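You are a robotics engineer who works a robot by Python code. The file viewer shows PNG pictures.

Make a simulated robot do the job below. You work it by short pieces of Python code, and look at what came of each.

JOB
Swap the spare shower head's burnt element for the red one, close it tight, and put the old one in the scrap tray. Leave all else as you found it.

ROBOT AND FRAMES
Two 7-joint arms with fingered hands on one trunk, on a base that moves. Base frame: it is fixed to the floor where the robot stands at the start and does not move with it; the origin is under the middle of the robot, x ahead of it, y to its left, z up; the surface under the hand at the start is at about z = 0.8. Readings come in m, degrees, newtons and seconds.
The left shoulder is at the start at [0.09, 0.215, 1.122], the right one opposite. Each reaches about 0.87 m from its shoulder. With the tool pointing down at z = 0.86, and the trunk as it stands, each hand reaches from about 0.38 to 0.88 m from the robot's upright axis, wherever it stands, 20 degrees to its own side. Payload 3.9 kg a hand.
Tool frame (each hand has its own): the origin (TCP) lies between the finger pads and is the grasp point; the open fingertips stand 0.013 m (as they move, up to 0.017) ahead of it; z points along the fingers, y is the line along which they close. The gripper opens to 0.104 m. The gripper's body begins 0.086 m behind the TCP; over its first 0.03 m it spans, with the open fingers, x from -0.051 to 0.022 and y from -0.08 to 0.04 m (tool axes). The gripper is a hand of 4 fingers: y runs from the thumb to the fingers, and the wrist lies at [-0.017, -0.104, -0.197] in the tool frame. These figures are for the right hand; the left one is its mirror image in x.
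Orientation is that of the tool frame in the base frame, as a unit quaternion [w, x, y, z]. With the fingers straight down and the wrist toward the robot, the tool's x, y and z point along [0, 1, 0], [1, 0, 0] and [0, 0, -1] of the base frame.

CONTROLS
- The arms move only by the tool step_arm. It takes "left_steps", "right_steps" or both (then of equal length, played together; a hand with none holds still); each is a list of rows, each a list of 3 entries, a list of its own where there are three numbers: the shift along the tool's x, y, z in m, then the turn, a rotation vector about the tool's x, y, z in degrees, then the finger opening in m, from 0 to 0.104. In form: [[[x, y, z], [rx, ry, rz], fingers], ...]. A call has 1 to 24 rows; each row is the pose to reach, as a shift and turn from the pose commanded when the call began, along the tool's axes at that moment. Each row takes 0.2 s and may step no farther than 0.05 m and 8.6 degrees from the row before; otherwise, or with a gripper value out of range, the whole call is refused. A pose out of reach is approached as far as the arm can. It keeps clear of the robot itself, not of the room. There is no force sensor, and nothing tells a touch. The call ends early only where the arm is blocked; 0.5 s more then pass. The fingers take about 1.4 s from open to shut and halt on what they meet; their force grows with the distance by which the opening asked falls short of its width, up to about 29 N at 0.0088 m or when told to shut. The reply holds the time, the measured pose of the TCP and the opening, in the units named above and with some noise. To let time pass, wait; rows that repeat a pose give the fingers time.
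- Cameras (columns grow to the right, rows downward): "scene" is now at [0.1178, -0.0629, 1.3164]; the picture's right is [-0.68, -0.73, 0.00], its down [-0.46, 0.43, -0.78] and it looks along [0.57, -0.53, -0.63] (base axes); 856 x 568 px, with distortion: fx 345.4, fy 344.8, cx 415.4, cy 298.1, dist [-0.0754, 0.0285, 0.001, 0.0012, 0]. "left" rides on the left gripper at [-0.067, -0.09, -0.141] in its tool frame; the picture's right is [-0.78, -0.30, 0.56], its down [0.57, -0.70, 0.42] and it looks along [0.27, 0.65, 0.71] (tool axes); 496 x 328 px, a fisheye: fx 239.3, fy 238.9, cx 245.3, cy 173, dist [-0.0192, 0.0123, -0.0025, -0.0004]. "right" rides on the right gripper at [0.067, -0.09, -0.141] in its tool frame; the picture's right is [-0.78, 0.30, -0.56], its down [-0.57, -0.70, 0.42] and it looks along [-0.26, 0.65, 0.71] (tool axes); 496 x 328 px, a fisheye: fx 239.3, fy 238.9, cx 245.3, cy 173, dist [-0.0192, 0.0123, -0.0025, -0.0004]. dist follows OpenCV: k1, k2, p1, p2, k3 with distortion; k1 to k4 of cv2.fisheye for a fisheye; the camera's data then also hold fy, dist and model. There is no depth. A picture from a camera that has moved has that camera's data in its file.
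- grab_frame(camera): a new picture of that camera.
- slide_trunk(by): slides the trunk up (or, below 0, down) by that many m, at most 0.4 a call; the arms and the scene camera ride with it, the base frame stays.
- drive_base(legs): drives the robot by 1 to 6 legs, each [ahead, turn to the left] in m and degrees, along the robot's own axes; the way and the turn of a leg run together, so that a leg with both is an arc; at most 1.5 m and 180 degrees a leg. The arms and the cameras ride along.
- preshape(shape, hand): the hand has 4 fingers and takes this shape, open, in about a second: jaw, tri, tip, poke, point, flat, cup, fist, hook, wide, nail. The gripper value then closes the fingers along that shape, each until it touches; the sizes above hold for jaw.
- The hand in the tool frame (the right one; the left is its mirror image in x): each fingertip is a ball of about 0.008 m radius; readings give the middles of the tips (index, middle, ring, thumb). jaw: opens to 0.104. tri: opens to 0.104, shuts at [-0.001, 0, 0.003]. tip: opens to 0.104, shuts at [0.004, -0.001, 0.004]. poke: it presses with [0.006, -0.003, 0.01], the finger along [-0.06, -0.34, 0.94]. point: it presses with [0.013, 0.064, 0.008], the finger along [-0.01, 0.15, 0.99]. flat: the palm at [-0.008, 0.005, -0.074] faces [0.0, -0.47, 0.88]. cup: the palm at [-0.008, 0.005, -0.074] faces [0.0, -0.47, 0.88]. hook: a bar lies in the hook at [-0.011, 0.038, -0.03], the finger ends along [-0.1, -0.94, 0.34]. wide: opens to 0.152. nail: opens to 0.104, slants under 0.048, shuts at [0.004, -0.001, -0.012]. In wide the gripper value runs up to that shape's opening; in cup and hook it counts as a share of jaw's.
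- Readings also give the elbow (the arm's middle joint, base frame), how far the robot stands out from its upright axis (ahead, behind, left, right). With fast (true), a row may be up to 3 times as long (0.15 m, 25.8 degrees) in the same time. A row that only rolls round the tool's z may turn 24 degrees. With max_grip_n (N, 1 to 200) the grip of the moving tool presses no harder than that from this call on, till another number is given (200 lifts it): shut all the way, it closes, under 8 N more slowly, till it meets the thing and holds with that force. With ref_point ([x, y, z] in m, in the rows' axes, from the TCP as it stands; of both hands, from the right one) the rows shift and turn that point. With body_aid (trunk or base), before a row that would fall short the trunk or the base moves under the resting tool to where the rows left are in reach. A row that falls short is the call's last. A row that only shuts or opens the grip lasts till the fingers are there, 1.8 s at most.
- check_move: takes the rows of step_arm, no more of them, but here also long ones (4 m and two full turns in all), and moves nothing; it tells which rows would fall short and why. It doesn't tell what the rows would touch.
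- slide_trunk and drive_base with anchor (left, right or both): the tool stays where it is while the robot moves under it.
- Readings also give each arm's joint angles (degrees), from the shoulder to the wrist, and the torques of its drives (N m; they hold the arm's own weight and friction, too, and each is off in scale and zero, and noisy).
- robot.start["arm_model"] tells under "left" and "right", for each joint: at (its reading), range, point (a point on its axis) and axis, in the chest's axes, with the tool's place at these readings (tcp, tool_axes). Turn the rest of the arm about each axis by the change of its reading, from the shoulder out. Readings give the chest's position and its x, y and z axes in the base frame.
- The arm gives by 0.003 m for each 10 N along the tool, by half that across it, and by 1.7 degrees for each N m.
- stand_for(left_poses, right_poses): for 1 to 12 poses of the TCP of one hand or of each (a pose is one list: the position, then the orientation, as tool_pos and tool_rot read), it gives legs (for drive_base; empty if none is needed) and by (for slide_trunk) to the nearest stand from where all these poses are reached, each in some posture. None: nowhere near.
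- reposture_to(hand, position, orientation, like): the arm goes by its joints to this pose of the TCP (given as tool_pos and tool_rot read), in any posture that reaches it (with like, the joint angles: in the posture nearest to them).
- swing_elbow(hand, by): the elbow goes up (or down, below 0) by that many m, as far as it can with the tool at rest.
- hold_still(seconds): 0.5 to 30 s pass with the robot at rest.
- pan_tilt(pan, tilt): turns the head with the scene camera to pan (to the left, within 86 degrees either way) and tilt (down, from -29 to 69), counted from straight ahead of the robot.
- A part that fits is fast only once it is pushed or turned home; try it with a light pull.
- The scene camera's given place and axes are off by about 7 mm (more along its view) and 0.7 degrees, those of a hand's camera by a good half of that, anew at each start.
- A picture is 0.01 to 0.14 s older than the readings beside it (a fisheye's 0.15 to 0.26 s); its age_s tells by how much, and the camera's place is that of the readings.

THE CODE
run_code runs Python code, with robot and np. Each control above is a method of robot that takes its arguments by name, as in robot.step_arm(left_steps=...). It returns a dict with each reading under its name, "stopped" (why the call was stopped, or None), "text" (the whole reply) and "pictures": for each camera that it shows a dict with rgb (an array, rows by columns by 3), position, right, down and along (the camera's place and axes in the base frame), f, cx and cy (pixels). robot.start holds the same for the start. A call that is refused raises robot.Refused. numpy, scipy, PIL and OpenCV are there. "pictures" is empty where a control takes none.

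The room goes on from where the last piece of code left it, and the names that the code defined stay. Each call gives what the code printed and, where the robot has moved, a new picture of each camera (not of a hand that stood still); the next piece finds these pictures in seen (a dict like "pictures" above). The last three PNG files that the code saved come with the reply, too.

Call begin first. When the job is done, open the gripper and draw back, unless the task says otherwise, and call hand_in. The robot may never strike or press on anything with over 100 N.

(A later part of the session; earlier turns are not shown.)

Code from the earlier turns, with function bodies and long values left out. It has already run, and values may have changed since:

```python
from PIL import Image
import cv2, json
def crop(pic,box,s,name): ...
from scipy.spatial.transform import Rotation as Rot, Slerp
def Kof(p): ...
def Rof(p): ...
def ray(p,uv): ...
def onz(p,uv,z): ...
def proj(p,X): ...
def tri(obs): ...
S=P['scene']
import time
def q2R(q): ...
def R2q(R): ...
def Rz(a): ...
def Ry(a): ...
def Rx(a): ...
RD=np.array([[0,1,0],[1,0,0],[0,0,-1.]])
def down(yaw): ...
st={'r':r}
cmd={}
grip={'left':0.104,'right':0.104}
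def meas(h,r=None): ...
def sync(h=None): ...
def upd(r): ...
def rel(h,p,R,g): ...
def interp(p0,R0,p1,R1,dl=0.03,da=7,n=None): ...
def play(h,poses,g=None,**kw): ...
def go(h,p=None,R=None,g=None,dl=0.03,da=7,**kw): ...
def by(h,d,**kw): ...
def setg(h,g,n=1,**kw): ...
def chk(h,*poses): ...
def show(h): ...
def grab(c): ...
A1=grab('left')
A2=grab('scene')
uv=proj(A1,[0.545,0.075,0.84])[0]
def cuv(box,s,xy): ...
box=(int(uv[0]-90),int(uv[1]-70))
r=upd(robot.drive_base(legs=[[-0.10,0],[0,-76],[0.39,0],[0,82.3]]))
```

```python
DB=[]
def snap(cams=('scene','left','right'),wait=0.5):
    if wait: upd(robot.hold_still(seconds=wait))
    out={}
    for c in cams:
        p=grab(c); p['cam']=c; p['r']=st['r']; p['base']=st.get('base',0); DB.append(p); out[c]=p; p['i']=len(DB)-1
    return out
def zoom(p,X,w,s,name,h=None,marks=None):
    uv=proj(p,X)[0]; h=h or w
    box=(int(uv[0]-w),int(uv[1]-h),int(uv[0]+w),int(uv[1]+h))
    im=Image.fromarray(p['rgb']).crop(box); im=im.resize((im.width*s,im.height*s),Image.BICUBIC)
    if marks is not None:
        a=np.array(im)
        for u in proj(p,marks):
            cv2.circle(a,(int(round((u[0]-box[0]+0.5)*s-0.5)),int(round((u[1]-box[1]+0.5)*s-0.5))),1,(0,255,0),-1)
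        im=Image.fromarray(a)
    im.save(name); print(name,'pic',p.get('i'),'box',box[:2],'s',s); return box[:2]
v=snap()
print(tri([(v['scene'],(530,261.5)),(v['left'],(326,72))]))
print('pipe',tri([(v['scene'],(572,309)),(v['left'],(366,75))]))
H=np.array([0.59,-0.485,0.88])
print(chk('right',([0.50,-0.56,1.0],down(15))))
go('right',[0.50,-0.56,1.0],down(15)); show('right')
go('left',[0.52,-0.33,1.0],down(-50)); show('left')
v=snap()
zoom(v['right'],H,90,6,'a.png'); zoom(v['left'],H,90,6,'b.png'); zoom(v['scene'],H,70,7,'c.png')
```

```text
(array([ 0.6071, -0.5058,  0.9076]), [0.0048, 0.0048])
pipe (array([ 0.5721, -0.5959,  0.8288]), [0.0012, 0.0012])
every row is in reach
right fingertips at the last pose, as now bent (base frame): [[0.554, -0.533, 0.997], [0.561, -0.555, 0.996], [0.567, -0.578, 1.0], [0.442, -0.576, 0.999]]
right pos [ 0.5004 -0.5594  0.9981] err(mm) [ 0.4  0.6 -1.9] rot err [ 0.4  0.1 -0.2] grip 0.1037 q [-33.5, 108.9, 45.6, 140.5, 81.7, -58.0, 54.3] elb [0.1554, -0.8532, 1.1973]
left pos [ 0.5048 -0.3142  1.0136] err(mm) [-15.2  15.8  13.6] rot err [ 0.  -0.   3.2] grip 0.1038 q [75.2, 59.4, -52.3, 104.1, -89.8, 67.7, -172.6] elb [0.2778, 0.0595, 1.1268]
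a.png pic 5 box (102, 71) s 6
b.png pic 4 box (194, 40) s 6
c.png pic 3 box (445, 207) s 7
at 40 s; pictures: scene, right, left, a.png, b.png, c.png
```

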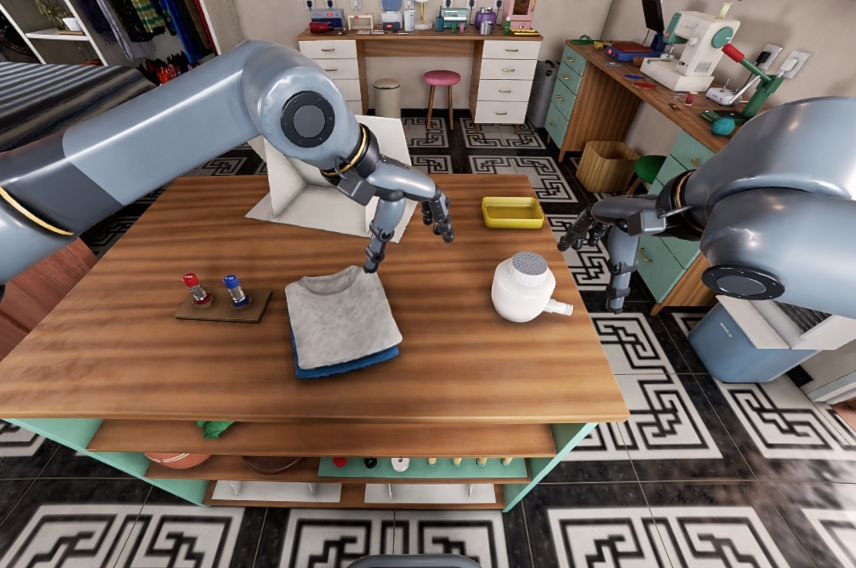

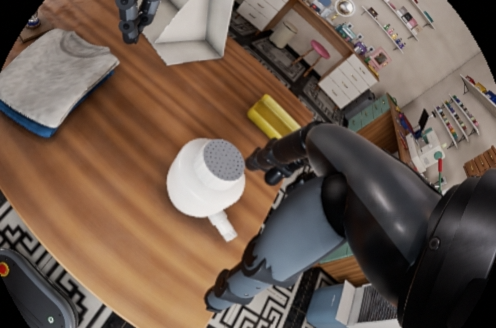

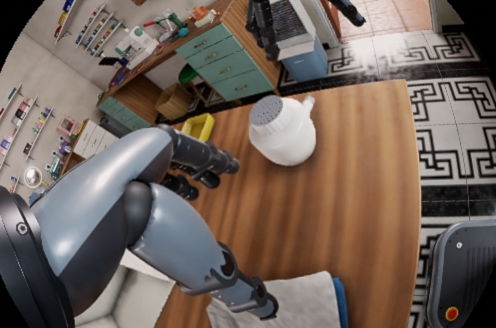

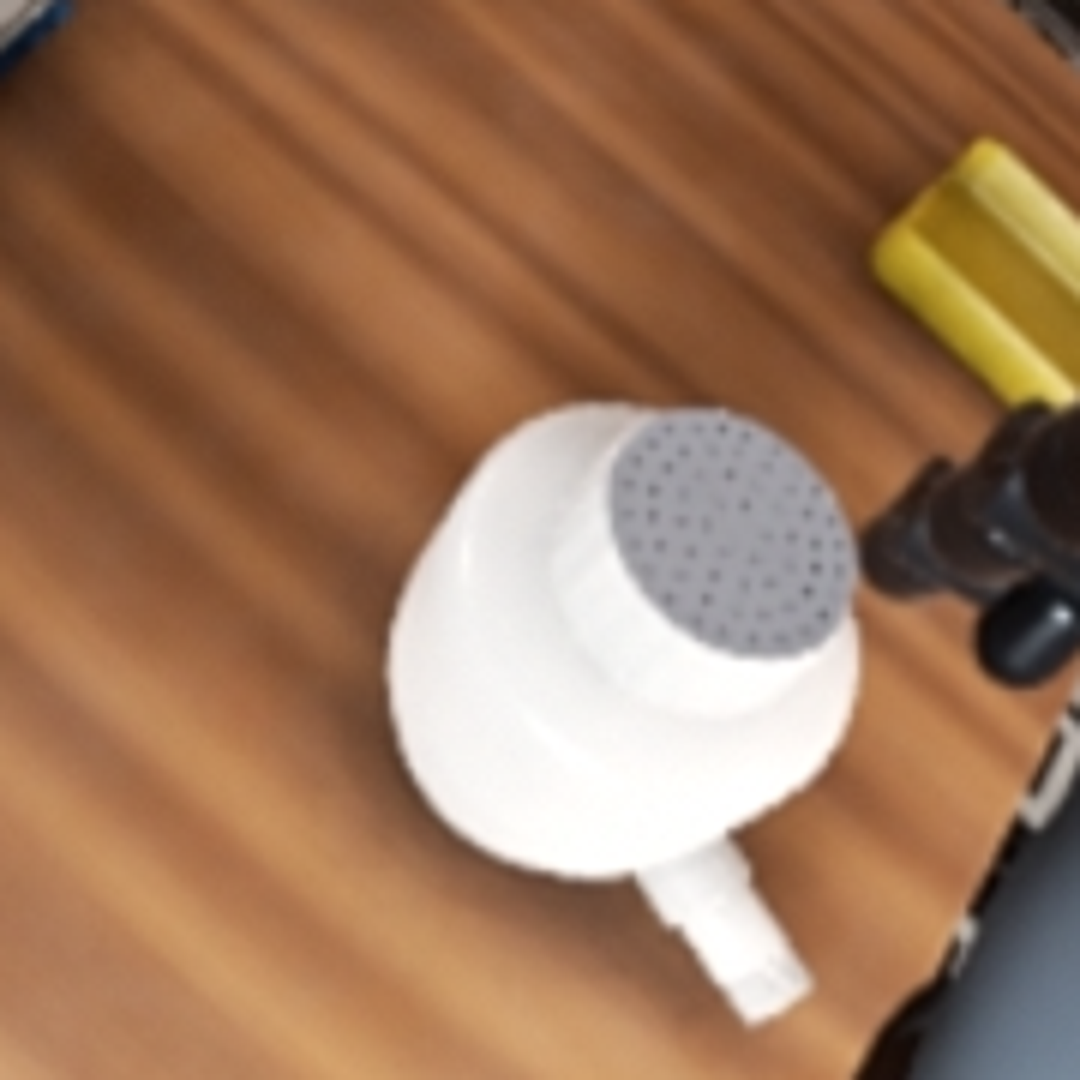

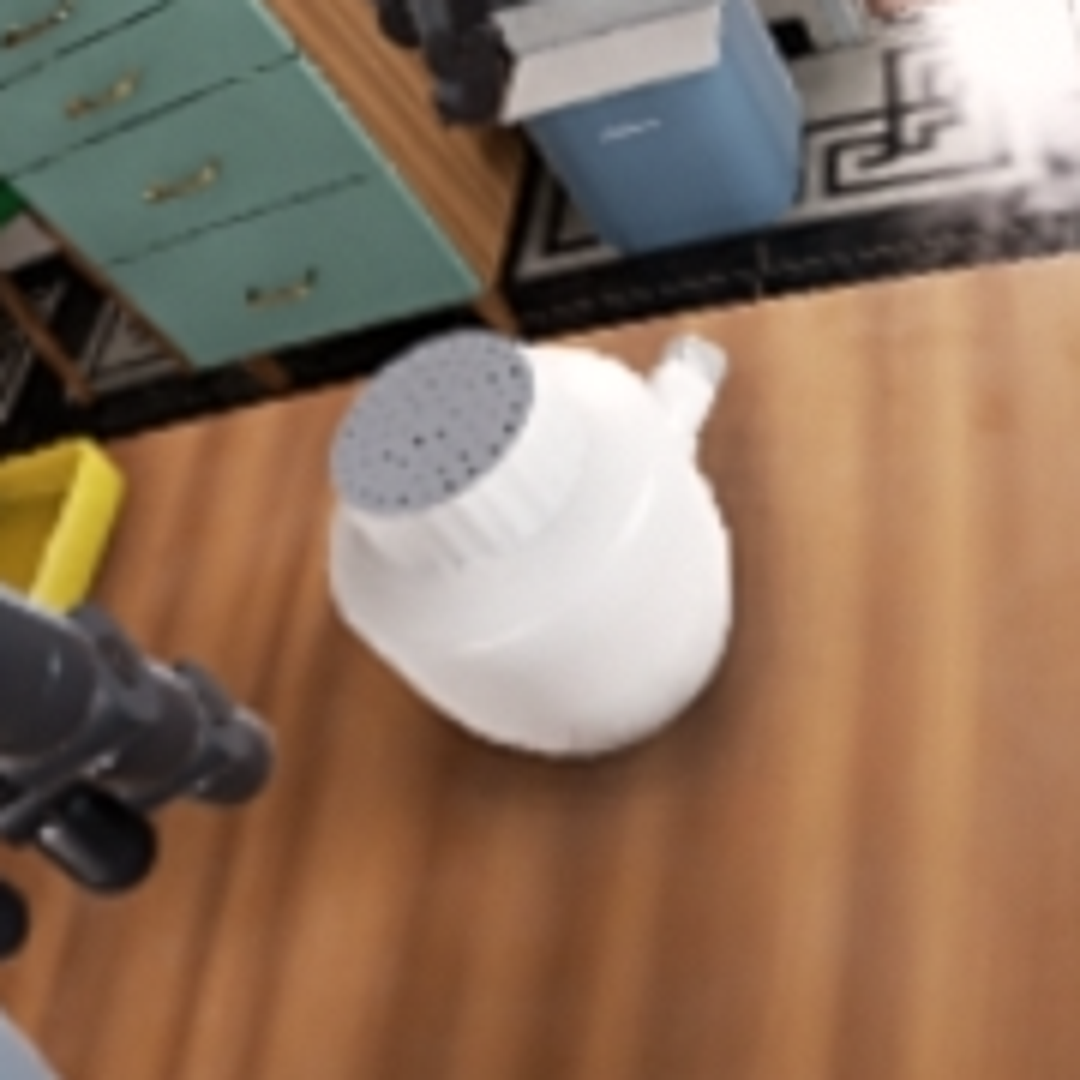

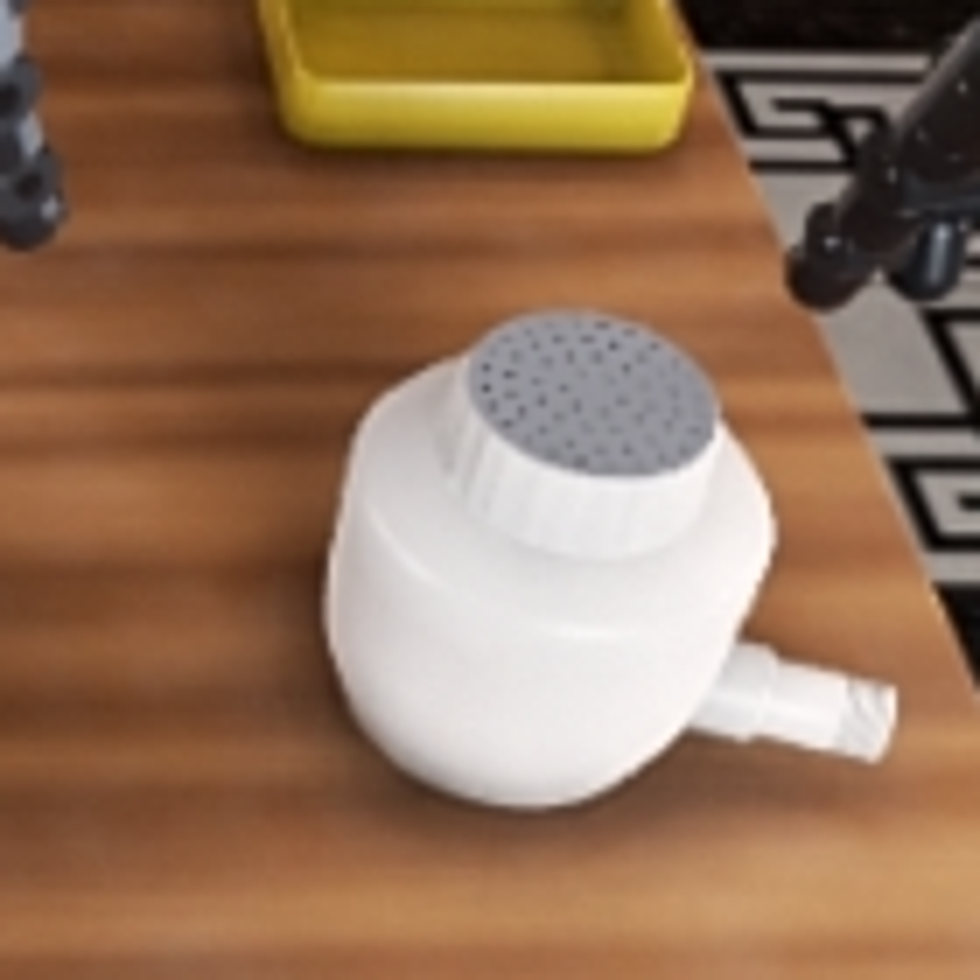

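```python
from scipy.optimize import least_squares
AM=robot.start['arm_model']
def fk(h,q):
    m=AM[h];T=np.eye(4);pts=[]
    for i in range(7):
        a=np.array(m['axis'][i]);a=a/np.linalg.norm(a);p=np.array(m['point'][i])
        pts.append(T[:3,:3]@p+T[:3,3])
        Ri=Rot.from_rotvec(a*np.radians(q[i]-m['at'][i])).as_matrix()
        Ti=np.eye(4);Ti[:3,:3]=Ri;Ti[:3,3]=p-Ri@p;T=T@Ti
    R0=Rot.from_matrix(np.array(m['tool_axes']).T).as_matrix()
    return T[:3,:3]@np.array(m['tcp'])+T[:3,3],T[:3,:3]@R0,np.array(pts)
def chest(r=None):
    r=r or st['r'];return np.array(r['chest position']),Rot.from_matrix(np.array(r['chest axes']).T).as_matrix()
def fkw(h,q,ch=None):
    c,C=ch or chest();p,R,pts=fk(h,q);return c+C@p,C@R,pts@C.T+c
for h in('left','right'):
    p,R,pts=fkw(h,st['r'][h+'_joint angles']);print(p,meas(h)[0],Rot.from_matrix(R@meas(h)[1].T).as_rotvec(degrees=True));print(pts)
def ik(h,p,R,q0,ch=None,w=1e-5,mid=0.0):
    rg=np.array(AM[h]['range']);ch=ch or chest();q0=np.clip(q0,rg[:,0]+0.01,rg[:,1]-0.01)
    cen=rg.mean(1);hw=(rg[:,1]-rg[:,0])/2
    def f(q):
        a,B,_=fkw(h,q,ch);return np.r_[a-p,0.2*Rot.from_matrix(B@R.T).as_rotvec(),w*(q-q0),mid*((q-cen)/hw)**5]
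    s=least_squares(f,q0,bounds=(rg[:,0],rg[:,1]),max_nfev=60)
    return s.x,np.linalg.norm(s.fun[:6])
def margin(h,q):
    rg=np.array(AM[h]['range']);return np.minimum(q-rg[:,0],rg[:,1]-q).min()
def iks(h,p,R,ch=None,n=12):
    rg=np.array(AM[h]['range']);out=[];rs=np.random.RandomState(0)
    for i in range(n):
        q,e=ik(h,np.array(p),R,rs.uniform(rg[:,0],rg[:,1])*0.8,ch,w=0,mid=0.003)
        if e<0.002 and not any(np.abs(q-o).max()<15 for o in out): out.append(q)
    for q in sorted(out,key=lambda q:-margin(h,q)): print(np.round(q),'margin',round(margin(h,q)),'elbow',fkw(h,q,ch)[2][3])
    return out
def side(h,yaw,pitch):
    z=np.array([np.cos(np.radians(pitch)),0,-np.sin(np.radians(pitch))]); up=np.array([np.sin(np.radians(pitch)),0,np.cos(np.radians(pitch))])
    x=up if h=='right' else -up
    return Rz(yaw)@np.array([x,np.cross(z,x),z]).T
t=time.time()
for yaw in(-20,-40,-60):
    print('left hold',yaw);iks('left',[0.6,-0.5,0.865],side('left',yaw,10),n=8)
print(time.time()-t)
```

```text
[ 0.5044 -0.3152  1.0136] [ 0.5047 -0.3143  1.0136] [-0.0111  0.0421  0.0373]
[[ 0.0595 -0.2141  1.1   ]
 [ 0.0718 -0.1472  1.1145]
 [ 0.1266 -0.08    1.116 ]
 [ 0.2767  0.0586  1.1273]
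 [ 0.3625 -0.0088  1.1569]
 [ 0.4458 -0.2273  1.2102]
 [ 0.4683 -0.2515  1.1663]]
[ 0.5008 -0.5589  1.0006] [ 0.5001 -0.5592  0.9983] [-0.0574 -0.1069 -0.033 ]
[[ 0.0951 -0.5191  1.1   ]
 [ 0.0916 -0.5884  1.1034]
 [ 0.1026 -0.6699  1.1311]
 [ 0.1568 -0.8543  1.2011]
 [ 0.2374 -0.775   1.1971]
 [ 0.4041 -0.6027  1.1971]
 [ 0.4361 -0.5941  1.1531]]
left hold -20
[  96.   -6. -120.   79.   30.  -97. -136.] margin 17 elbow [ 0.3428 -0.2522  1.0914]
[ 36.  -9. -57.  83. 126.  86. -22.] margin 14 elbow [ 0.233  -0.2111  0.877 ]
[ 107.  -13. -114.   65. -140.   90.   33.] margin 10 elbow [ 0.3211 -0.3     1.1311]
[ 20. -21. -51.  61. -79. -70. 172.] margin 0 elbow [ 0.1652 -0.2644  0.8588]
left hold -40
[  90.    9. -119.   90.    3.  -84. -140.] margin 28 elbow [ 0.3605 -0.1734  1.0874]
[ 23.  -1. -48.  97. 133.  57. -37.] margin 22 elbow [ 0.1862 -0.1651  0.8407]
[ 17.  -8. -52.  78. -68. -50. 163.] margin 9 elbow [ 0.1549 -0.2022  0.8331]
left hold -60
[  85.   22. -117.   91.  -22.  -62. -140.] margin 30 elbow [ 0.3575 -0.1044  1.0811]
[ 12.  -5. -45.  85. -49. -24. 138.] margin 18 elbow [ 0.1363 -0.1845  0.824 ]
[   0.  -21.  -20.   90. -164.   18. -131.] margin 0 elbow [ 0.0943 -0.2521  0.8331]
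6.492206573486328
at 40 s; pictures: none, as the robot has not moved
```

```python
def play(h,poses,g=None,quiet=False,**kw):
    if g is None: g=grip[h]
    for i in range(0,len(poses),24):
        ch=poses[i:i+24]
        r=upd(robot.step_arm(**{h+'_steps':[rel(h,p,R,g) for p,R in ch]},**kw))
        grip[h]=g
        head=r['text'].split('time_s')[0].strip()
        ex={k:v for k,v in r.items() if k not in KNOWN}
        if head or ex: print('MSG:',head,ex)
        if r['stopped']:
            sync(h); return False
        cmd[h]=ch[-1]
        p,R=meas(h)
        if np.linalg.norm(p-ch[-1][0])>0.012 or np.linalg.norm(Rot.from_matrix(R@ch[-1][1].T).as_rotvec(degrees=True))>5:
            print('FAR OFF'); show(h); print(r['text']); sync(h); return False
    return True
KNOWN=set(robot.start.keys())|{"right joints allow a turn about the tool's z of","left joints allow a turn about the tool's z of"}
sync('left')
go('left',[0.45,-0.15,1.08],down(-10)); show('left')
snap(('left',))
go('left',[0.47,-0.12,1.0],down(20)); show('left')
snap(('left',))
go('left',[0.45,-0.15,1.08],down(-10))
views=[([0.53,-0.55,0.99],down(60)),([0.56,-0.56,0.99],down(95)),([0.52,-0.52,1.0],down(-15)),([0.47,-0.57,0.95],Rz(25)@Ry(-25)@RD),([0.50,-0.56,1.03],Rz(25)@Rx(20)@RD)]
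print(chk('right',*views))
```

```text
left pos [ 0.4502 -0.1536  1.0808] err(mm) [ 0.2 -3.6  0.8] rot err [-0.  -0.5  0.2] grip 0.1038 q [71.1, 93.9, -40.3, 119.9, -84.7, 74.7, -147.0] elb [0.1298, 0.129, 1.1892]
left pos [ 0.4719 -0.1229  1.0006] err(mm) [ 1.9 -2.9  0.6] rot err [-0.2 -0.   0.3] grip 0.1038 q [69.6, 88.1, -48.0, 123.6, -106.2, 84.1, -112.6] elb [0.1591, 0.1244, 1.1703]
right hand would fall short: row 4, 5 (row 4: joint 4 at its end (1 is at the shoulder); short by 0.068 m and 36.0 degrees; another posture of the arm reaches the last pose; with body_aid the robot looks for a place from which the rows are in reach)
right fingertips at the last pose, as now bent (base frame): [[0.548, -0.524, 1.031], [0.558, -0.543, 1.023], [0.568, -0.564, 1.018], [0.446, -0.585, 1.029]]
at 47 s; pictures: scene, left
```

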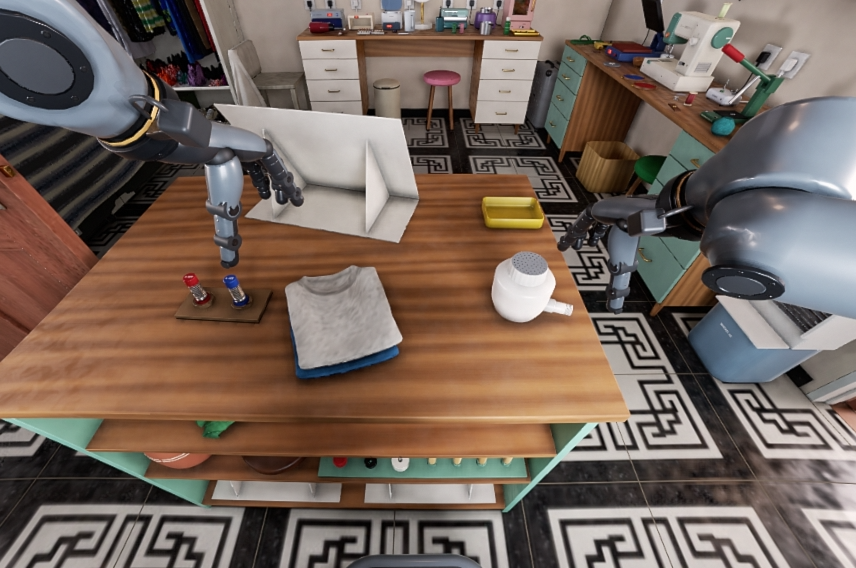

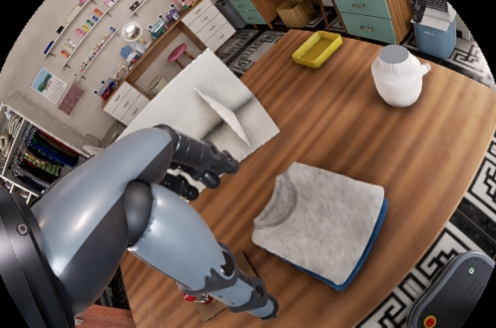

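```python
views=[([0.53,-0.55,0.99],down(60)),([0.58,-0.55,0.99],down(100)),([0.60,-0.54,0.98],down(130)),([0.55,-0.54,1.03],Rz(60)@Rx(-20)@RD),([0.56,-0.52,1.0],down(-15)),([0.60,-0.55,0.99],Rz(25)@Ry(-15)@RD),([0.52,-0.56,1.05],down(25))]
print(chk('right',*views))
for i,(p,R) in enumerate(views):
    if not go('right',p,R): break
    show('right'); v=snap(('right',))
ims=[p['rgb'] for p in DB[-6:]]
Image.fromarray(np.vstack([np.hstack(ims[:3]),np.hstack(ims[3:])])).save('a.png')
```

```text
every row is in reach
right fingertips at the last pose, as now bent (base frame): [[0.569, -0.524, 1.047], [0.579, -0.545, 1.046], [0.589, -0.566, 1.05], [0.466, -0.585, 1.049]]
right pos [ 0.5296 -0.5507  0.9911] err(mm) [-0.4 -0.7  1.1] rot err [ 0.1 -0.   0.1] grip 0.1037 q [-38.6, 121.2, 47.7, 118.7, 130.4, -45.8, -22.1] elb [0.1928, -0.8235, 1.2414]
right pos [ 0.5791 -0.5492  0.9904] err(mm) [-0.9  0.8  0.4] rot err [0.3 0.  0.2] grip 0.1037 q [-62.8, 143.8, 65.2, 80.1, 158.5, -73.5, -78.7] elb [0.2859, -0.7468, 1.2463]
MSG:  {'right hand out of reach, approached as far as the arm can': 'row 2 (row 2: joint 1, 2 at its end (1 is at the shoulder); short by 0.006 m and 5.0 degrees)'}
FAR OFF
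right pos [ 0.5828 -0.5491  0.9882] err(mm) [-17.2  -9.1   8.2] rot err [  0.4   0.  -23.3] grip 0.1037 q [-65.5, 147.0, 67.0, 75.1, 159.2, -78.5, -84.8] elb [0.2979, -0.736, 1.2432]
time_s: 52.0
left_tool_pos: [0.4503, -0.1527, 1.0792]
left_tool_rot: [0.003, 0.765, 0.644, 0.003]
left_grip_width: 0.1038
left_shape: jaw
left_fingertips: [[-0.0114, 0.0594, 0.0026], [0.0114, 0.0594, 0.0037], [0.0343, 0.0598, -0.0013], [-0.0002, -0.0603, 0.001]]
left_joint angles: [72.0, 94.2, -41.3, 119.7, -84.3, 74.5, -147.3]
left_joint torques: [15.04, 4.46, 12.21, -1.01, 0.37, -0.43, 0.12]
left_elbow: [0.1292, 0.1325, 1.1887]
right_tool_pos: [0.5828, -0.5491, 0.9882]
right_tool_rot: [0.001, -0.145, 0.989, 0.003]
right_grip_width: 0.1037
right_shape: jaw
right_fingertips: [[0.0124, 0.0588, 0.003], [-0.011, 0.0598, 0.0043], [-0.0349, 0.0606, -0.0004], [0.0002, -0.0593, 0.0013]]
right_joint angles: [-65.5, 147.0, 67.0, 75.1, 159.2, -78.5, -84.8]
right_joint torques: [15.4, -1.59, 7.0, -3.6, -0.04, 0.15, 0.03]
right_elbow: [0.2979, -0.736, 1.2432]
right hand out of reach, approached as far as the arm can: row 2 (row 2: joint 1, 2 at its end (1 is at the shoulder); short by 0.006 m and 5.0 degrees)
right joints allow a turn about the tool's z of: [160.0, 0.0]
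trunk travel left (down, up): [-0.549, 0.391]
robot x, y, heading: [0.012, -0.3739, 6.8]
stands out: [0.63, 0.238, 0.556, 0.47]
chest position: [0.0087, -0.3735, 1.0962]
chest axes: [[0.9933, 0.1158, 0.0001], [-0.1158, 0.9933, 0.0001], [-0.0001, -0.0001, 1.0]]
head pan, tilt: [0.0, 48.0]
at 52 s; pictures: scene, right, a.png
```

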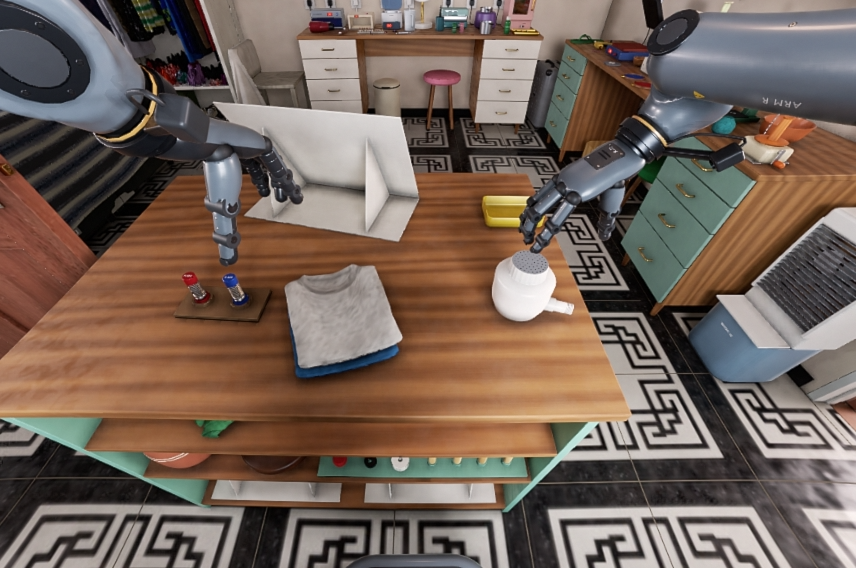

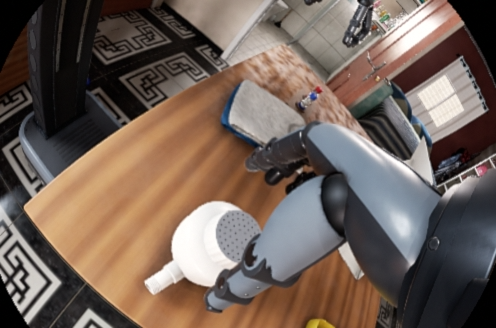

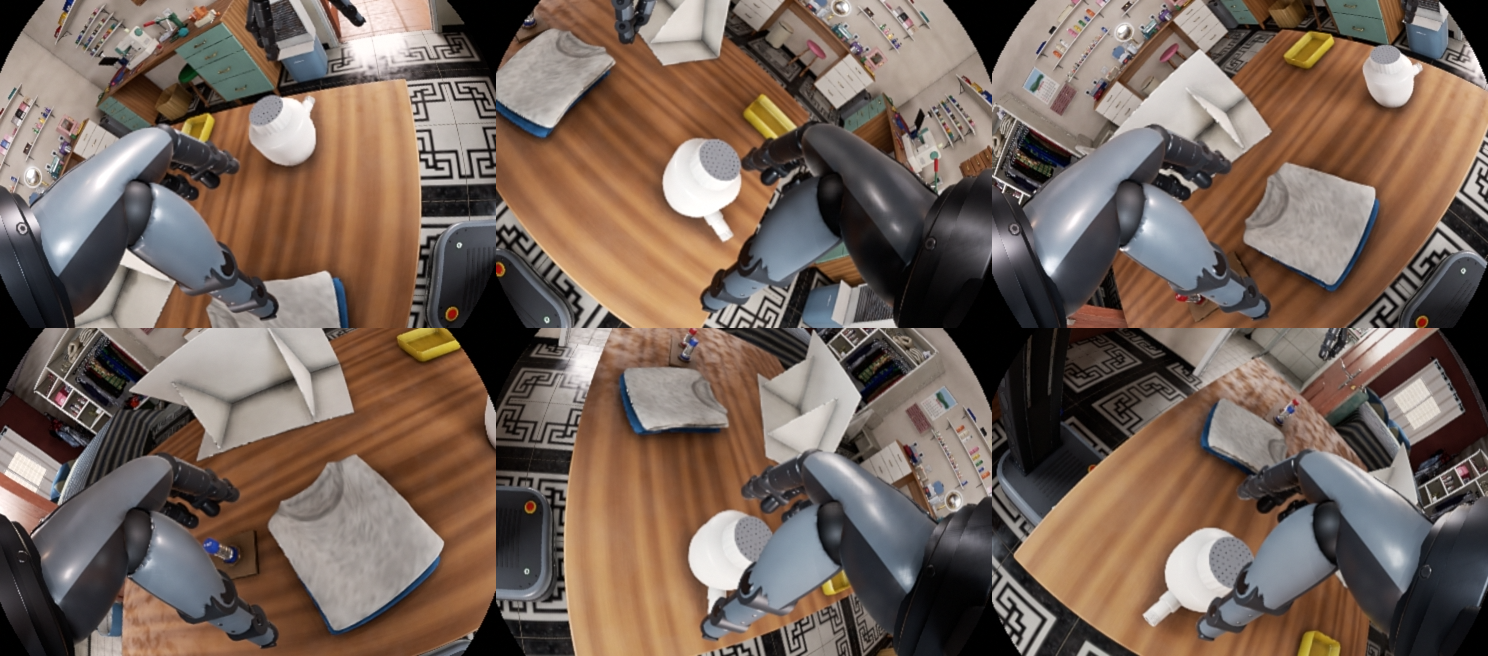

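```python
snap(('right',))
views=[([0.57,-0.58,1.0],down(70)),([0.55,-0.56,1.03],Rz(45)@Rx(-20)@RD),([0.56,-0.54,1.0],down(-15)),([0.60,-0.57,0.99],Rz(15)@Ry(-15)@RD),([0.54,-0.58,1.05],down(25))]
for i,(p,R) in enumerate(views):
    if not go('right',p,R): break
    show('right'); v=snap(('right',))
for pan,tilt in [(-25,45),(25,40),(-10,62),(-5,45)]:
    upd(robot.pan_tilt(pan=pan,tilt=tilt)); snap(('scene',))
ims=[p['rgb'] for p in DB if p['cam']=='right'][-6:]
Image.fromarray(np.vstack([np.hstack(ims[:3]),np.hstack(ims[3:])])).save('a.png')
```

```text
right pos [ 0.5687 -0.5779  0.9988] err(mm) [-1.3  2.1 -1.2] rot err [-0.2 -0.3 -0.1] grip 0.1037 q [-50.1, 128.4, 56.2, 100.6, 144.5, -54.7, -45.6] elb [0.2232, -0.8034, 1.2477]
right pos [ 0.5492 -0.5594  1.0303] err(mm) [-0.8  0.6  0.3] rot err [-0.3 -0.3  0.1] grip 0.1037 q [-30.7, 117.3, 44.6, 132.5, 86.4, -49.1, 17.1] elb [0.1739, -0.8321, 1.2318]
right pos [ 0.5608 -0.5388  0.9983] err(mm) [ 0.8  1.2 -1.7] rot err [-0.4  0.1  0. ] grip 0.1037 q [-36.1, 134.6, 45.2, 129.0, 80.3, -62.5, 92.1] elb [0.2206, -0.7785, 1.2783]
right pos [ 0.6035 -0.5694  0.9892] err(mm) [ 3.5  0.6 -0.8] rot err [-0.3 -0.   0. ] grip 0.1037 q [-40.3, 118.7, 35.6, 128.5, 53.8, -33.3, 69.6] elb [0.1862, -0.8361, 1.2216]
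right pos [ 0.5414 -0.5792  1.0502] err(mm) [1.4 0.8 0.2] rot err [-0.2 -0.4  0.1] grip 0.1038 q [-26.2, 113.5, 44.2, 126.7, 100.1, -56.0, 30.0] elb [0.1647, -0.8436, 1.22]
at 70 s; pictures: scene, right, a.png
```

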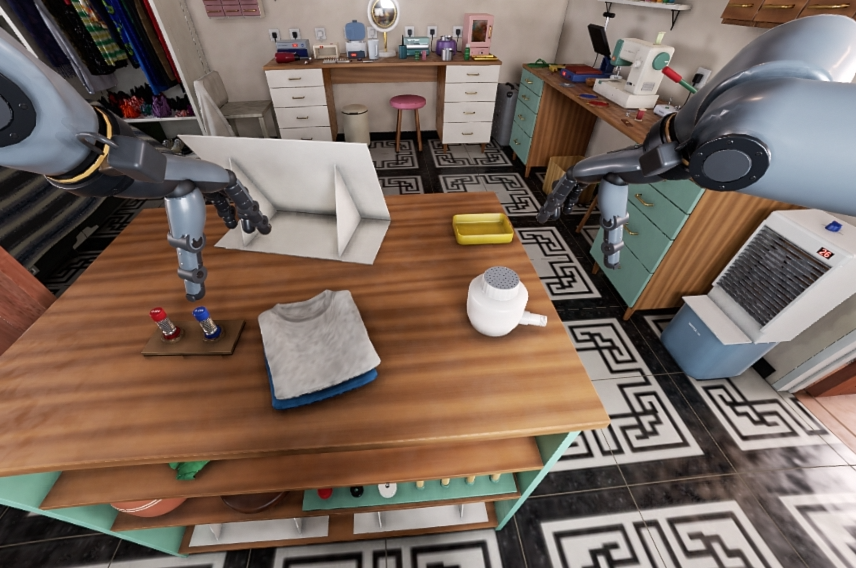

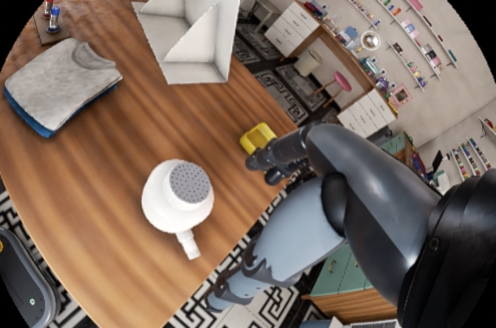

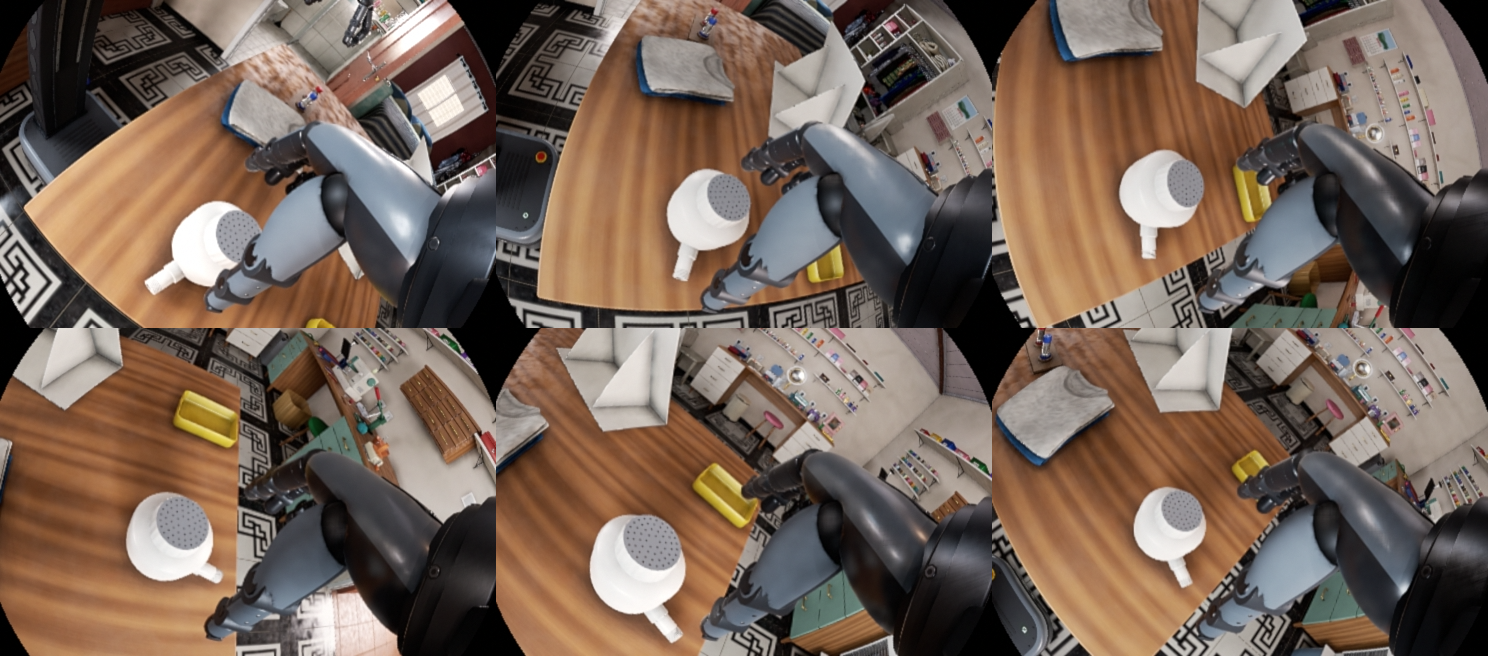

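```python
from scipy import ndimage as ndi
def rays(p,uv):
    pt=np.array(uv,float).reshape(-1,1,2)
    if p['model']=='fisheye':
        x=(pt[:,0,0]-p['cx'])/p['f'];y=(pt[:,0,1]-p['cy'])/p['fy'];td=np.hypot(x,y);th=td.copy();k=p['dist']
        for _ in range(20): th=td/(1+k[0]*th**2+k[1]*th**4+k[2]*th**6+k[3]*th**8)
        s=np.sin(th)/np.maximum(td,1e-9);return np.c_[x*s,y*s,np.cos(th)]
    n=cv2.undistortPointsIter(pt,Kof(p),np.array(p['dist'],float),None,None,(3,100,1e-9))[:,0]
    d=np.c_[n,np.ones(len(n))];return d/np.linalg.norm(d,axis=1)[:,None]
sift=cv2.SIFT_create(contrastThreshold=0.02)
def handmask(cam):
    m=np.full((328,496),255,np.uint8)
    poly=np.array([(240,160),(270,128),(315,112),(380,135),(440,185),(496,160),(496,328),(395,328),(345,258),(290,285),(250,312),(198,320),(198,285),(262,215),(262,190)])
    if cam=='left': poly=np.c_[490-poly[:,0],poly[:,1]]; poly[poly[:,0]<0,0]=0
    cv2.fillPoly(m,[poly.astype(np.int32)],0)
    yy,xx=np.mgrid[:328,:496];m[np.hypot(xx-245,yy-173)>250]=0
    return cv2.erode(m,np.ones((9,9),np.uint8))
def feats(p):
    if 'kp' in p: return
    g=cv2.cvtColor(p['rgb'],cv2.COLOR_RGB2GRAY);s=2
    g=cv2.resize(g,None,fx=s,fy=s,interpolation=cv2.INTER_CUBIC)
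    m=None if p['cam']=='scene' else cv2.resize(handmask(p['cam']),None,fx=s,fy=s,interpolation=cv2.INTER_NEAREST)
    k,d=sift.detectAndCompute(g,m)
    p['kp']=(np.array([x.pt for x in k])-0.25+0.5)/s-0.5;p['des']=d;p['kr']=rays(p,p['kp'])
for p in DB: feats(p)
def Ro(p): return Rot.from_matrix(Rof(p)).as_matrix()
bf=cv2.BFMatcher()
def match(a,b):
    m=bf.knnMatch(a['des'],b['des'],k=2);m=[x for x,y in m if x.distance<0.75*y.distance]
    if not m: return None
    ia=np.array([x.queryIdx for x in m]);ib=np.array([x.trainIdx for x in m])
    da=a['kr'][ia]@Ro(a).T;db=b['kr'][ib]@Ro(b).T;t=np.array(b['position'])-np.array(a['position'])
    if np.linalg.norm(t)<0.03: return None
    e=epi(da,db,t);ok=np.abs(e)<0.03
    ok&=np.einsum('ij,ij->i',np.cross(da,db),np.cross(t,db))>-0.002
    return ia[ok],ib[ok]
def epi(da,db,t):
    t=t/np.linalg.norm(t);na=np.cross(t,da);nb=np.cross(t,db)
    return np.einsum('ij,ij->i',na,db)/np.sqrt((na**2).sum(1)+(nb**2).sum(1))
t0=time.time();M={}
for i in range(len(DB)):
    for j in range(i):
        m=match(DB[i],DB[j])
        if m is not None and len(m[0])>=10: M[i,j]=m
print(len(M),sum(len(m[0]) for m in M.values()),time.time()-t0)
def disc(p,C=np.array([0.6,-0.5,0.915]),rad=0.03):
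    uv=proj(p,C)[0]
    if not(20<uv[0]<p['rgb'].shape[1]-20 and 20<uv[1]<p['rgb'].shape[0]-20): return None
    im=p['rgb'].astype(float);s=4;w=50
    x0,y0=int(uv[0]-w),int(uv[1]-w)
    c=np.array(Image.fromarray(p['rgb']).crop((x0,y0,x0+2*w,y0+2*w)).resize((2*w*s,2*w*s),Image.BICUBIC)).astype(float)
    g=c.mean(2);ctr=np.median(c[w*s-12:w*s+12,w*s-12:w*s+12].reshape(-1,3),0)
    m=(np.abs(c-ctr).max(2)<35)&(np.abs((c[...,0]-c[...,2])-(ctr[0]-ctr[2]))<22)
    m=ndi.binary_opening(ndi.binary_fill_holes(ndi.binary_closing(m,iterations=2)),iterations=8)
    lab,n=ndi.label(m);l=lab[w*s,w*s]
    if l==0: return None
    cn=max(cv2.findContours((lab==l).astype(np.uint8),cv2.RETR_EXTERNAL,cv2.CHAIN_APPROX_NONE)[0],key=len)[:,0].astype(float)
    d=c.astype(np.uint8).copy()
    for q in cn.astype(int): d[q[1],q[0]]=(255,0,0)
    return (cn[::8]+0.5)/s-0.5+[x0,y0],d
T=[]
for p in DB:
    d=disc(p);p['disc']=None
    if d is not None:
        p['disc']=d[0];im=cv2.resize(d[1],(260,260));cv2.putText(im,str(p['i']),(5,25),0,0.8,(0,255,0),2);T.append(im)
while len(T)%5: T.append(T[0]*0)
Image.fromarray(np.vstack([np.hstack(T[i:i+5]) for i in range(0,len(T),5)])).save('a.png')
```

```text
178 19985 106.15188813209534
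at 70 s; pictures: a.png
```

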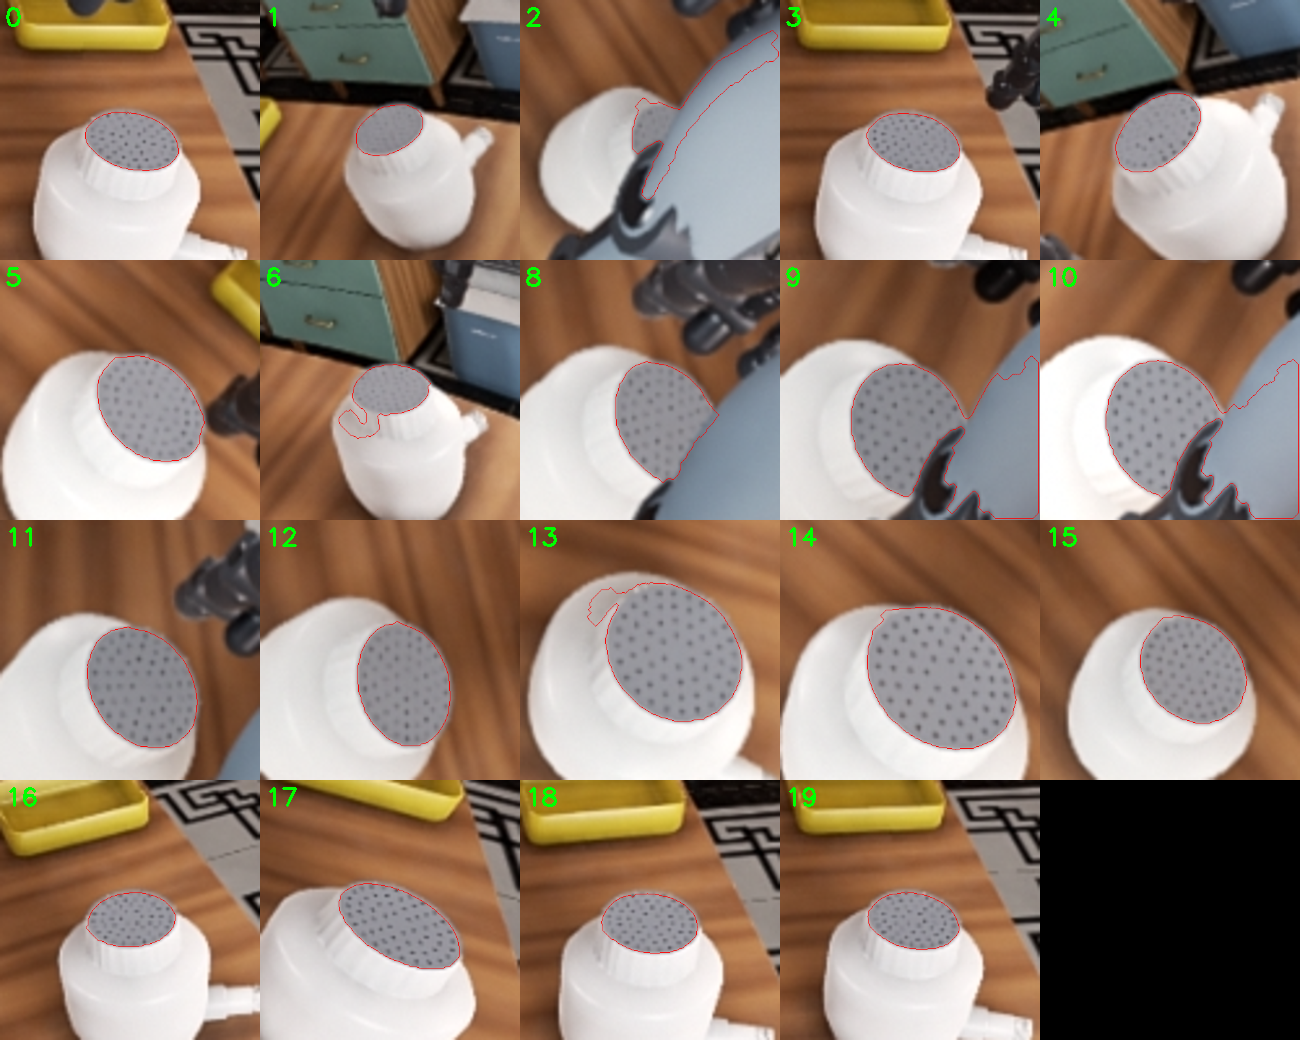

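```python
CAMS=['scene','left','right']
DB[2]['disc']=None
for i in (8,9,10):
    d=DB[i]['disc'];m=handmask('right');DB[i]['disc']=d[m[np.clip(d[:,1].astype(int),0,327),d[:,0].astype(int)]>0]
rs=np.random.RandomState(0)
def calib(ids,M,x0=None):
    n=len(ids);idx={i:k for k,i in enumerate(ids)}
    R0=np.array([Ro(DB[i]) for i in ids]);P0=np.array([DB[i]['position'] for i in ids]);ci=np.array([CAMS.index(DB[i]['cam']) for i in ids])
    A=[];B=[];IA=[];IB=[]
    for (i,j),(ia,ib) in M.items():
        if i not in idx or j not in idx: continue
        s=rs.permutation(len(ia))[:60]
        A.append(DB[i]['kr'][ia[s]]);B.append(DB[j]['kr'][ib[s]]);IA+=[idx[i]]*len(s);IB+=[idx[j]]*len(s)
    A=np.vstack(A);B=np.vstack(B);IA=np.array(IA);IB=np.array(IB)
    D=[];ID=[]
    for i in ids:
        if DB[i].get('disc') is not None and len(DB[i]['disc']):
            d=DB[i]['disc'][::2];D.append(rays(DB[i],d));ID+=[idx[i]]*len(d)
    D=np.vstack(D);ID=np.array(ID)
    def poses(x):
        c=x[:18].reshape(3,6);e=x[22:].reshape(n,6);t=c[ci]+e
        return R0@Rot.from_rotvec(t[:,:3]).as_matrix(),P0+np.einsum('nij,nj->ni',R0,t[:,3:])
    def rob(r): return np.sign(r)*np.sqrt(np.log1p(r**2))
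    def parts(x):
        R,Pp=poses(x);da=np.einsum('nij,nj->ni',R[IA],A);db=np.einsum('nij,nj->ni',R[IB],B);t=Pp[IB]-Pp[IA];t/=np.linalg.norm(t,axis=1)[:,None]
        na=np.cross(t,da);nb=np.cross(t,db);e=(na*db).sum(1)/np.sqrt((na**2).sum(1)+(nb**2).sum(1))
        d=np.einsum('nij,nj->ni',R[ID],D);o=Pp[ID];s=(x[20]-o[:,2])/d[:,2];X=o+d*s[:,None]
        e2=(np.hypot(X[:,0]-x[18],X[:,1]-x[19])-x[21])/s
        return e,e2
    def f(x,sc):
        e,e2=parts(x);c=x[:18].reshape(3,6);pe=x[22:].reshape(n,6)
        return np.r_[0.6*rob(e/0.0015/sc)*sc**0.5,0.6*rob(e2/0.002/sc)*sc**0.5,(c[:,:3]/0.01).ravel(),(c[:,3:]/np.array([[.006],[.003],[.003]])).ravel(),(pe[:,:3]/0.0015).ravel(),(pe[:,3:]/0.0006).ravel()]
    x=np.r_[np.zeros(18),0.6,-0.5,0.915,0.03,np.zeros(6*n)]
    for sc in (8,2,1):
        s=least_squares(f,x,args=(sc,),x_scale=0.002,max_nfev=12);x=s.x
    e,e2=parts(x);print('med',np.median(np.abs(e)),np.median(np.abs(e2)))
    cov=np.linalg.inv(s.jac.T@s.jac);sd=np.sqrt(np.diag(cov))
    for k,c in enumerate(CAMS): print(c,np.degrees(x[6*k:6*k+3]),x[6*k+3:6*k+6]*1000,'sd',np.degrees(sd[6*k:6*k+3]),sd[6*k+3:6*k+6]*1000)
    print('disc',x[18:22],sd[18:22]);pe=x[22:].reshape(n,6);print('noise',np.degrees(pe[:,:3]).std(0),pe[:,3:].std(0)*1000)
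    return x
t0=time.time();X=calib(list(range(len(DB))),M);print(time.time()-t0)
```

```text
med 0.0008831841917490513 0.001231947710291257
scene [0.3461 0.5091 0.339 ] [ 2.3642 -7.0117 -0.1366] sd [0.058  0.0673 0.0754] [0.6405 0.922  1.0177]
left [ 0.0029  0.0619 -0.3112] [ 5.3014 -6.1268  4.0201] sd [0.0722 0.0658 0.0783] [0.7927 0.7376 0.9614]
right [-0.0297 -0.0959  0.2744] [ 1.3227 -3.1775 -0.6389] sd [0.0602 0.0565 0.0676] [0.7383 0.6096 0.8537]
disc [ 0.6086 -0.5105  0.9137  0.0302] [0.0004 0.0004 0.0013 0.0001]
noise [0.0396 0.0353 0.0399] [0.2607 0.414  0.4163]
26.280765056610107
at 70 s; pictures: none, as the robot has not moved
```

```python
def fix(p):
    if p.get('fixed'): return p
    k=CAMS.index(p['cam']);c=X[6*k:6*k+6];R0=Ro(p);R=R0@Rot.from_rotvec(c[:3]).as_matrix()
    q=dict(p);q.update(position=np.array(p['position'])+R0@c[3:],right=R[:,0],down=R[:,1],along=R[:,2],fixed=True);return q
go('right',[0.50,-0.66,1.08],down(25))
views=[([0.56,-0.36,1.02],down(-25)),([0.60,-0.42,0.99],down(0)),([0.62,-0.42,0.99],down(25)),([0.60,-0.38,0.97],Rz(-10)@Ry(-20)@RD),([0.58,-0.38,0.93],Rz(-15)@Ry(-25)@Rx(-20)@RD),([0.52,-0.2,1.0],down(-10))]
print(chk('left',*views))
```

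```text
every row is in reach
left fingertips at the last pose, as now bent (base frame): [[0.578, -0.223, 0.997], [0.583, -0.2, 0.996], [0.587, -0.177, 1.0], [0.463, -0.191, 0.999]]
at 71 s; pictures: scene, right
```

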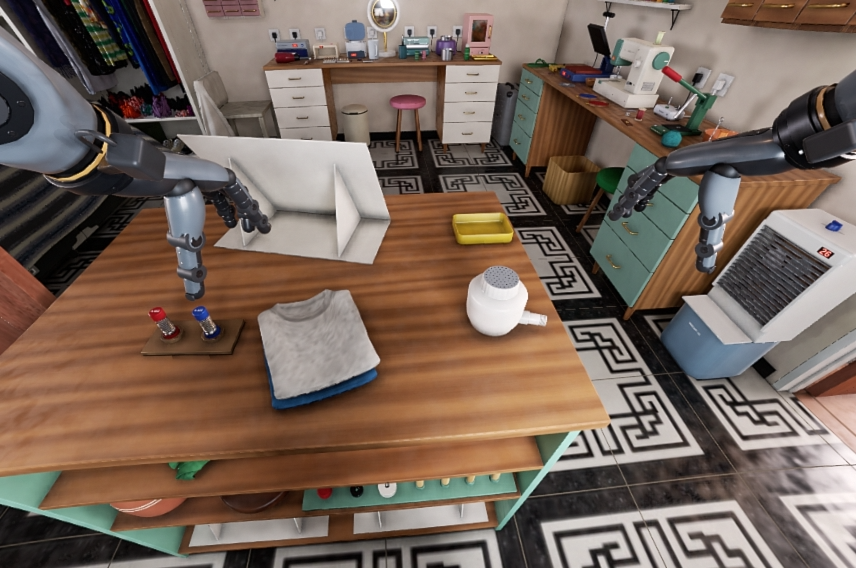

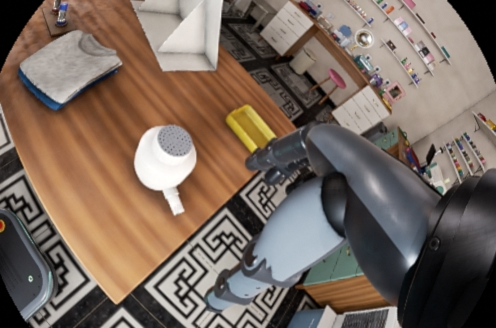

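```python
n0=len(DB);snap(('right',))
for i,(p,R) in enumerate(views):
    if not go('left',p,R): break
    show('left'); v=snap(('left',))
ims=[p['rgb'] for p in DB if p['cam']=='left'][-6:]
Image.fromarray(np.vstack([np.hstack(ims[:3]),np.hstack(ims[3:])])).save('a.png')
```

```text
left pos [ 0.5601 -0.3625  1.0183] err(mm) [ 0.1 -2.5 -1.7] rot err [ 0.3 -0.2  0.1] grip 0.1038 q [85.3, 46.1, -57.6, 93.3, -105.5, 73.9, -145.8] elb [0.3245, -0.0039, 1.147]
left pos [ 0.6034 -0.422   0.9893] err(mm) [ 3.4 -2.  -0.7] rot err [ 0.3 -0.2 -0.2] grip 0.1038 q [93.5, 29.0, -65.0, 77.8, -117.9, 81.8, -118.9] elb [0.358, -0.0962, 1.1556]
left pos [ 0.6235 -0.4212  0.9902] err(mm) [ 3.5 -1.2  0.2] rot err [-0.  -0.3  0.1] grip 0.1038 q [98.7, 19.7, -67.8, 64.4, -121.0, 93.0, -100.0] elb [0.3576, -0.1467, 1.1704]
left pos [ 0.6033 -0.3806  0.9696] err(mm) [ 3.3 -0.6 -0.4] rot err [ 0.  -0.4 -0.2] grip 0.1038 q [90.1, 45.5, -72.4, 102.8, -134.5, 64.7, -108.5] elb [0.3263, -0.0121, 1.1577]
left pos [ 0.5831 -0.3799  0.9291] err(mm) [ 3.1  0.1 -0.9] rot err [-0.1 -0.2  0. ] grip 0.1038 q [75.0, 56.0, -70.3, 109.4, -140.4, 35.8, -103.8] elb [0.2886, 0.0491, 1.1095]
left pos [ 0.5221 -0.2011  1.0007] err(mm) [ 2.1 -1.1  0.7] rot err [-0.  -0.2  0.3] grip 0.1038 q [90.1, 80.0, -72.8, 112.9, -96.2, 63.0, -138.3] elb [0.208, 0.0983, 1.1962]
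at 86 s; pictures: scene, left, a.png
```

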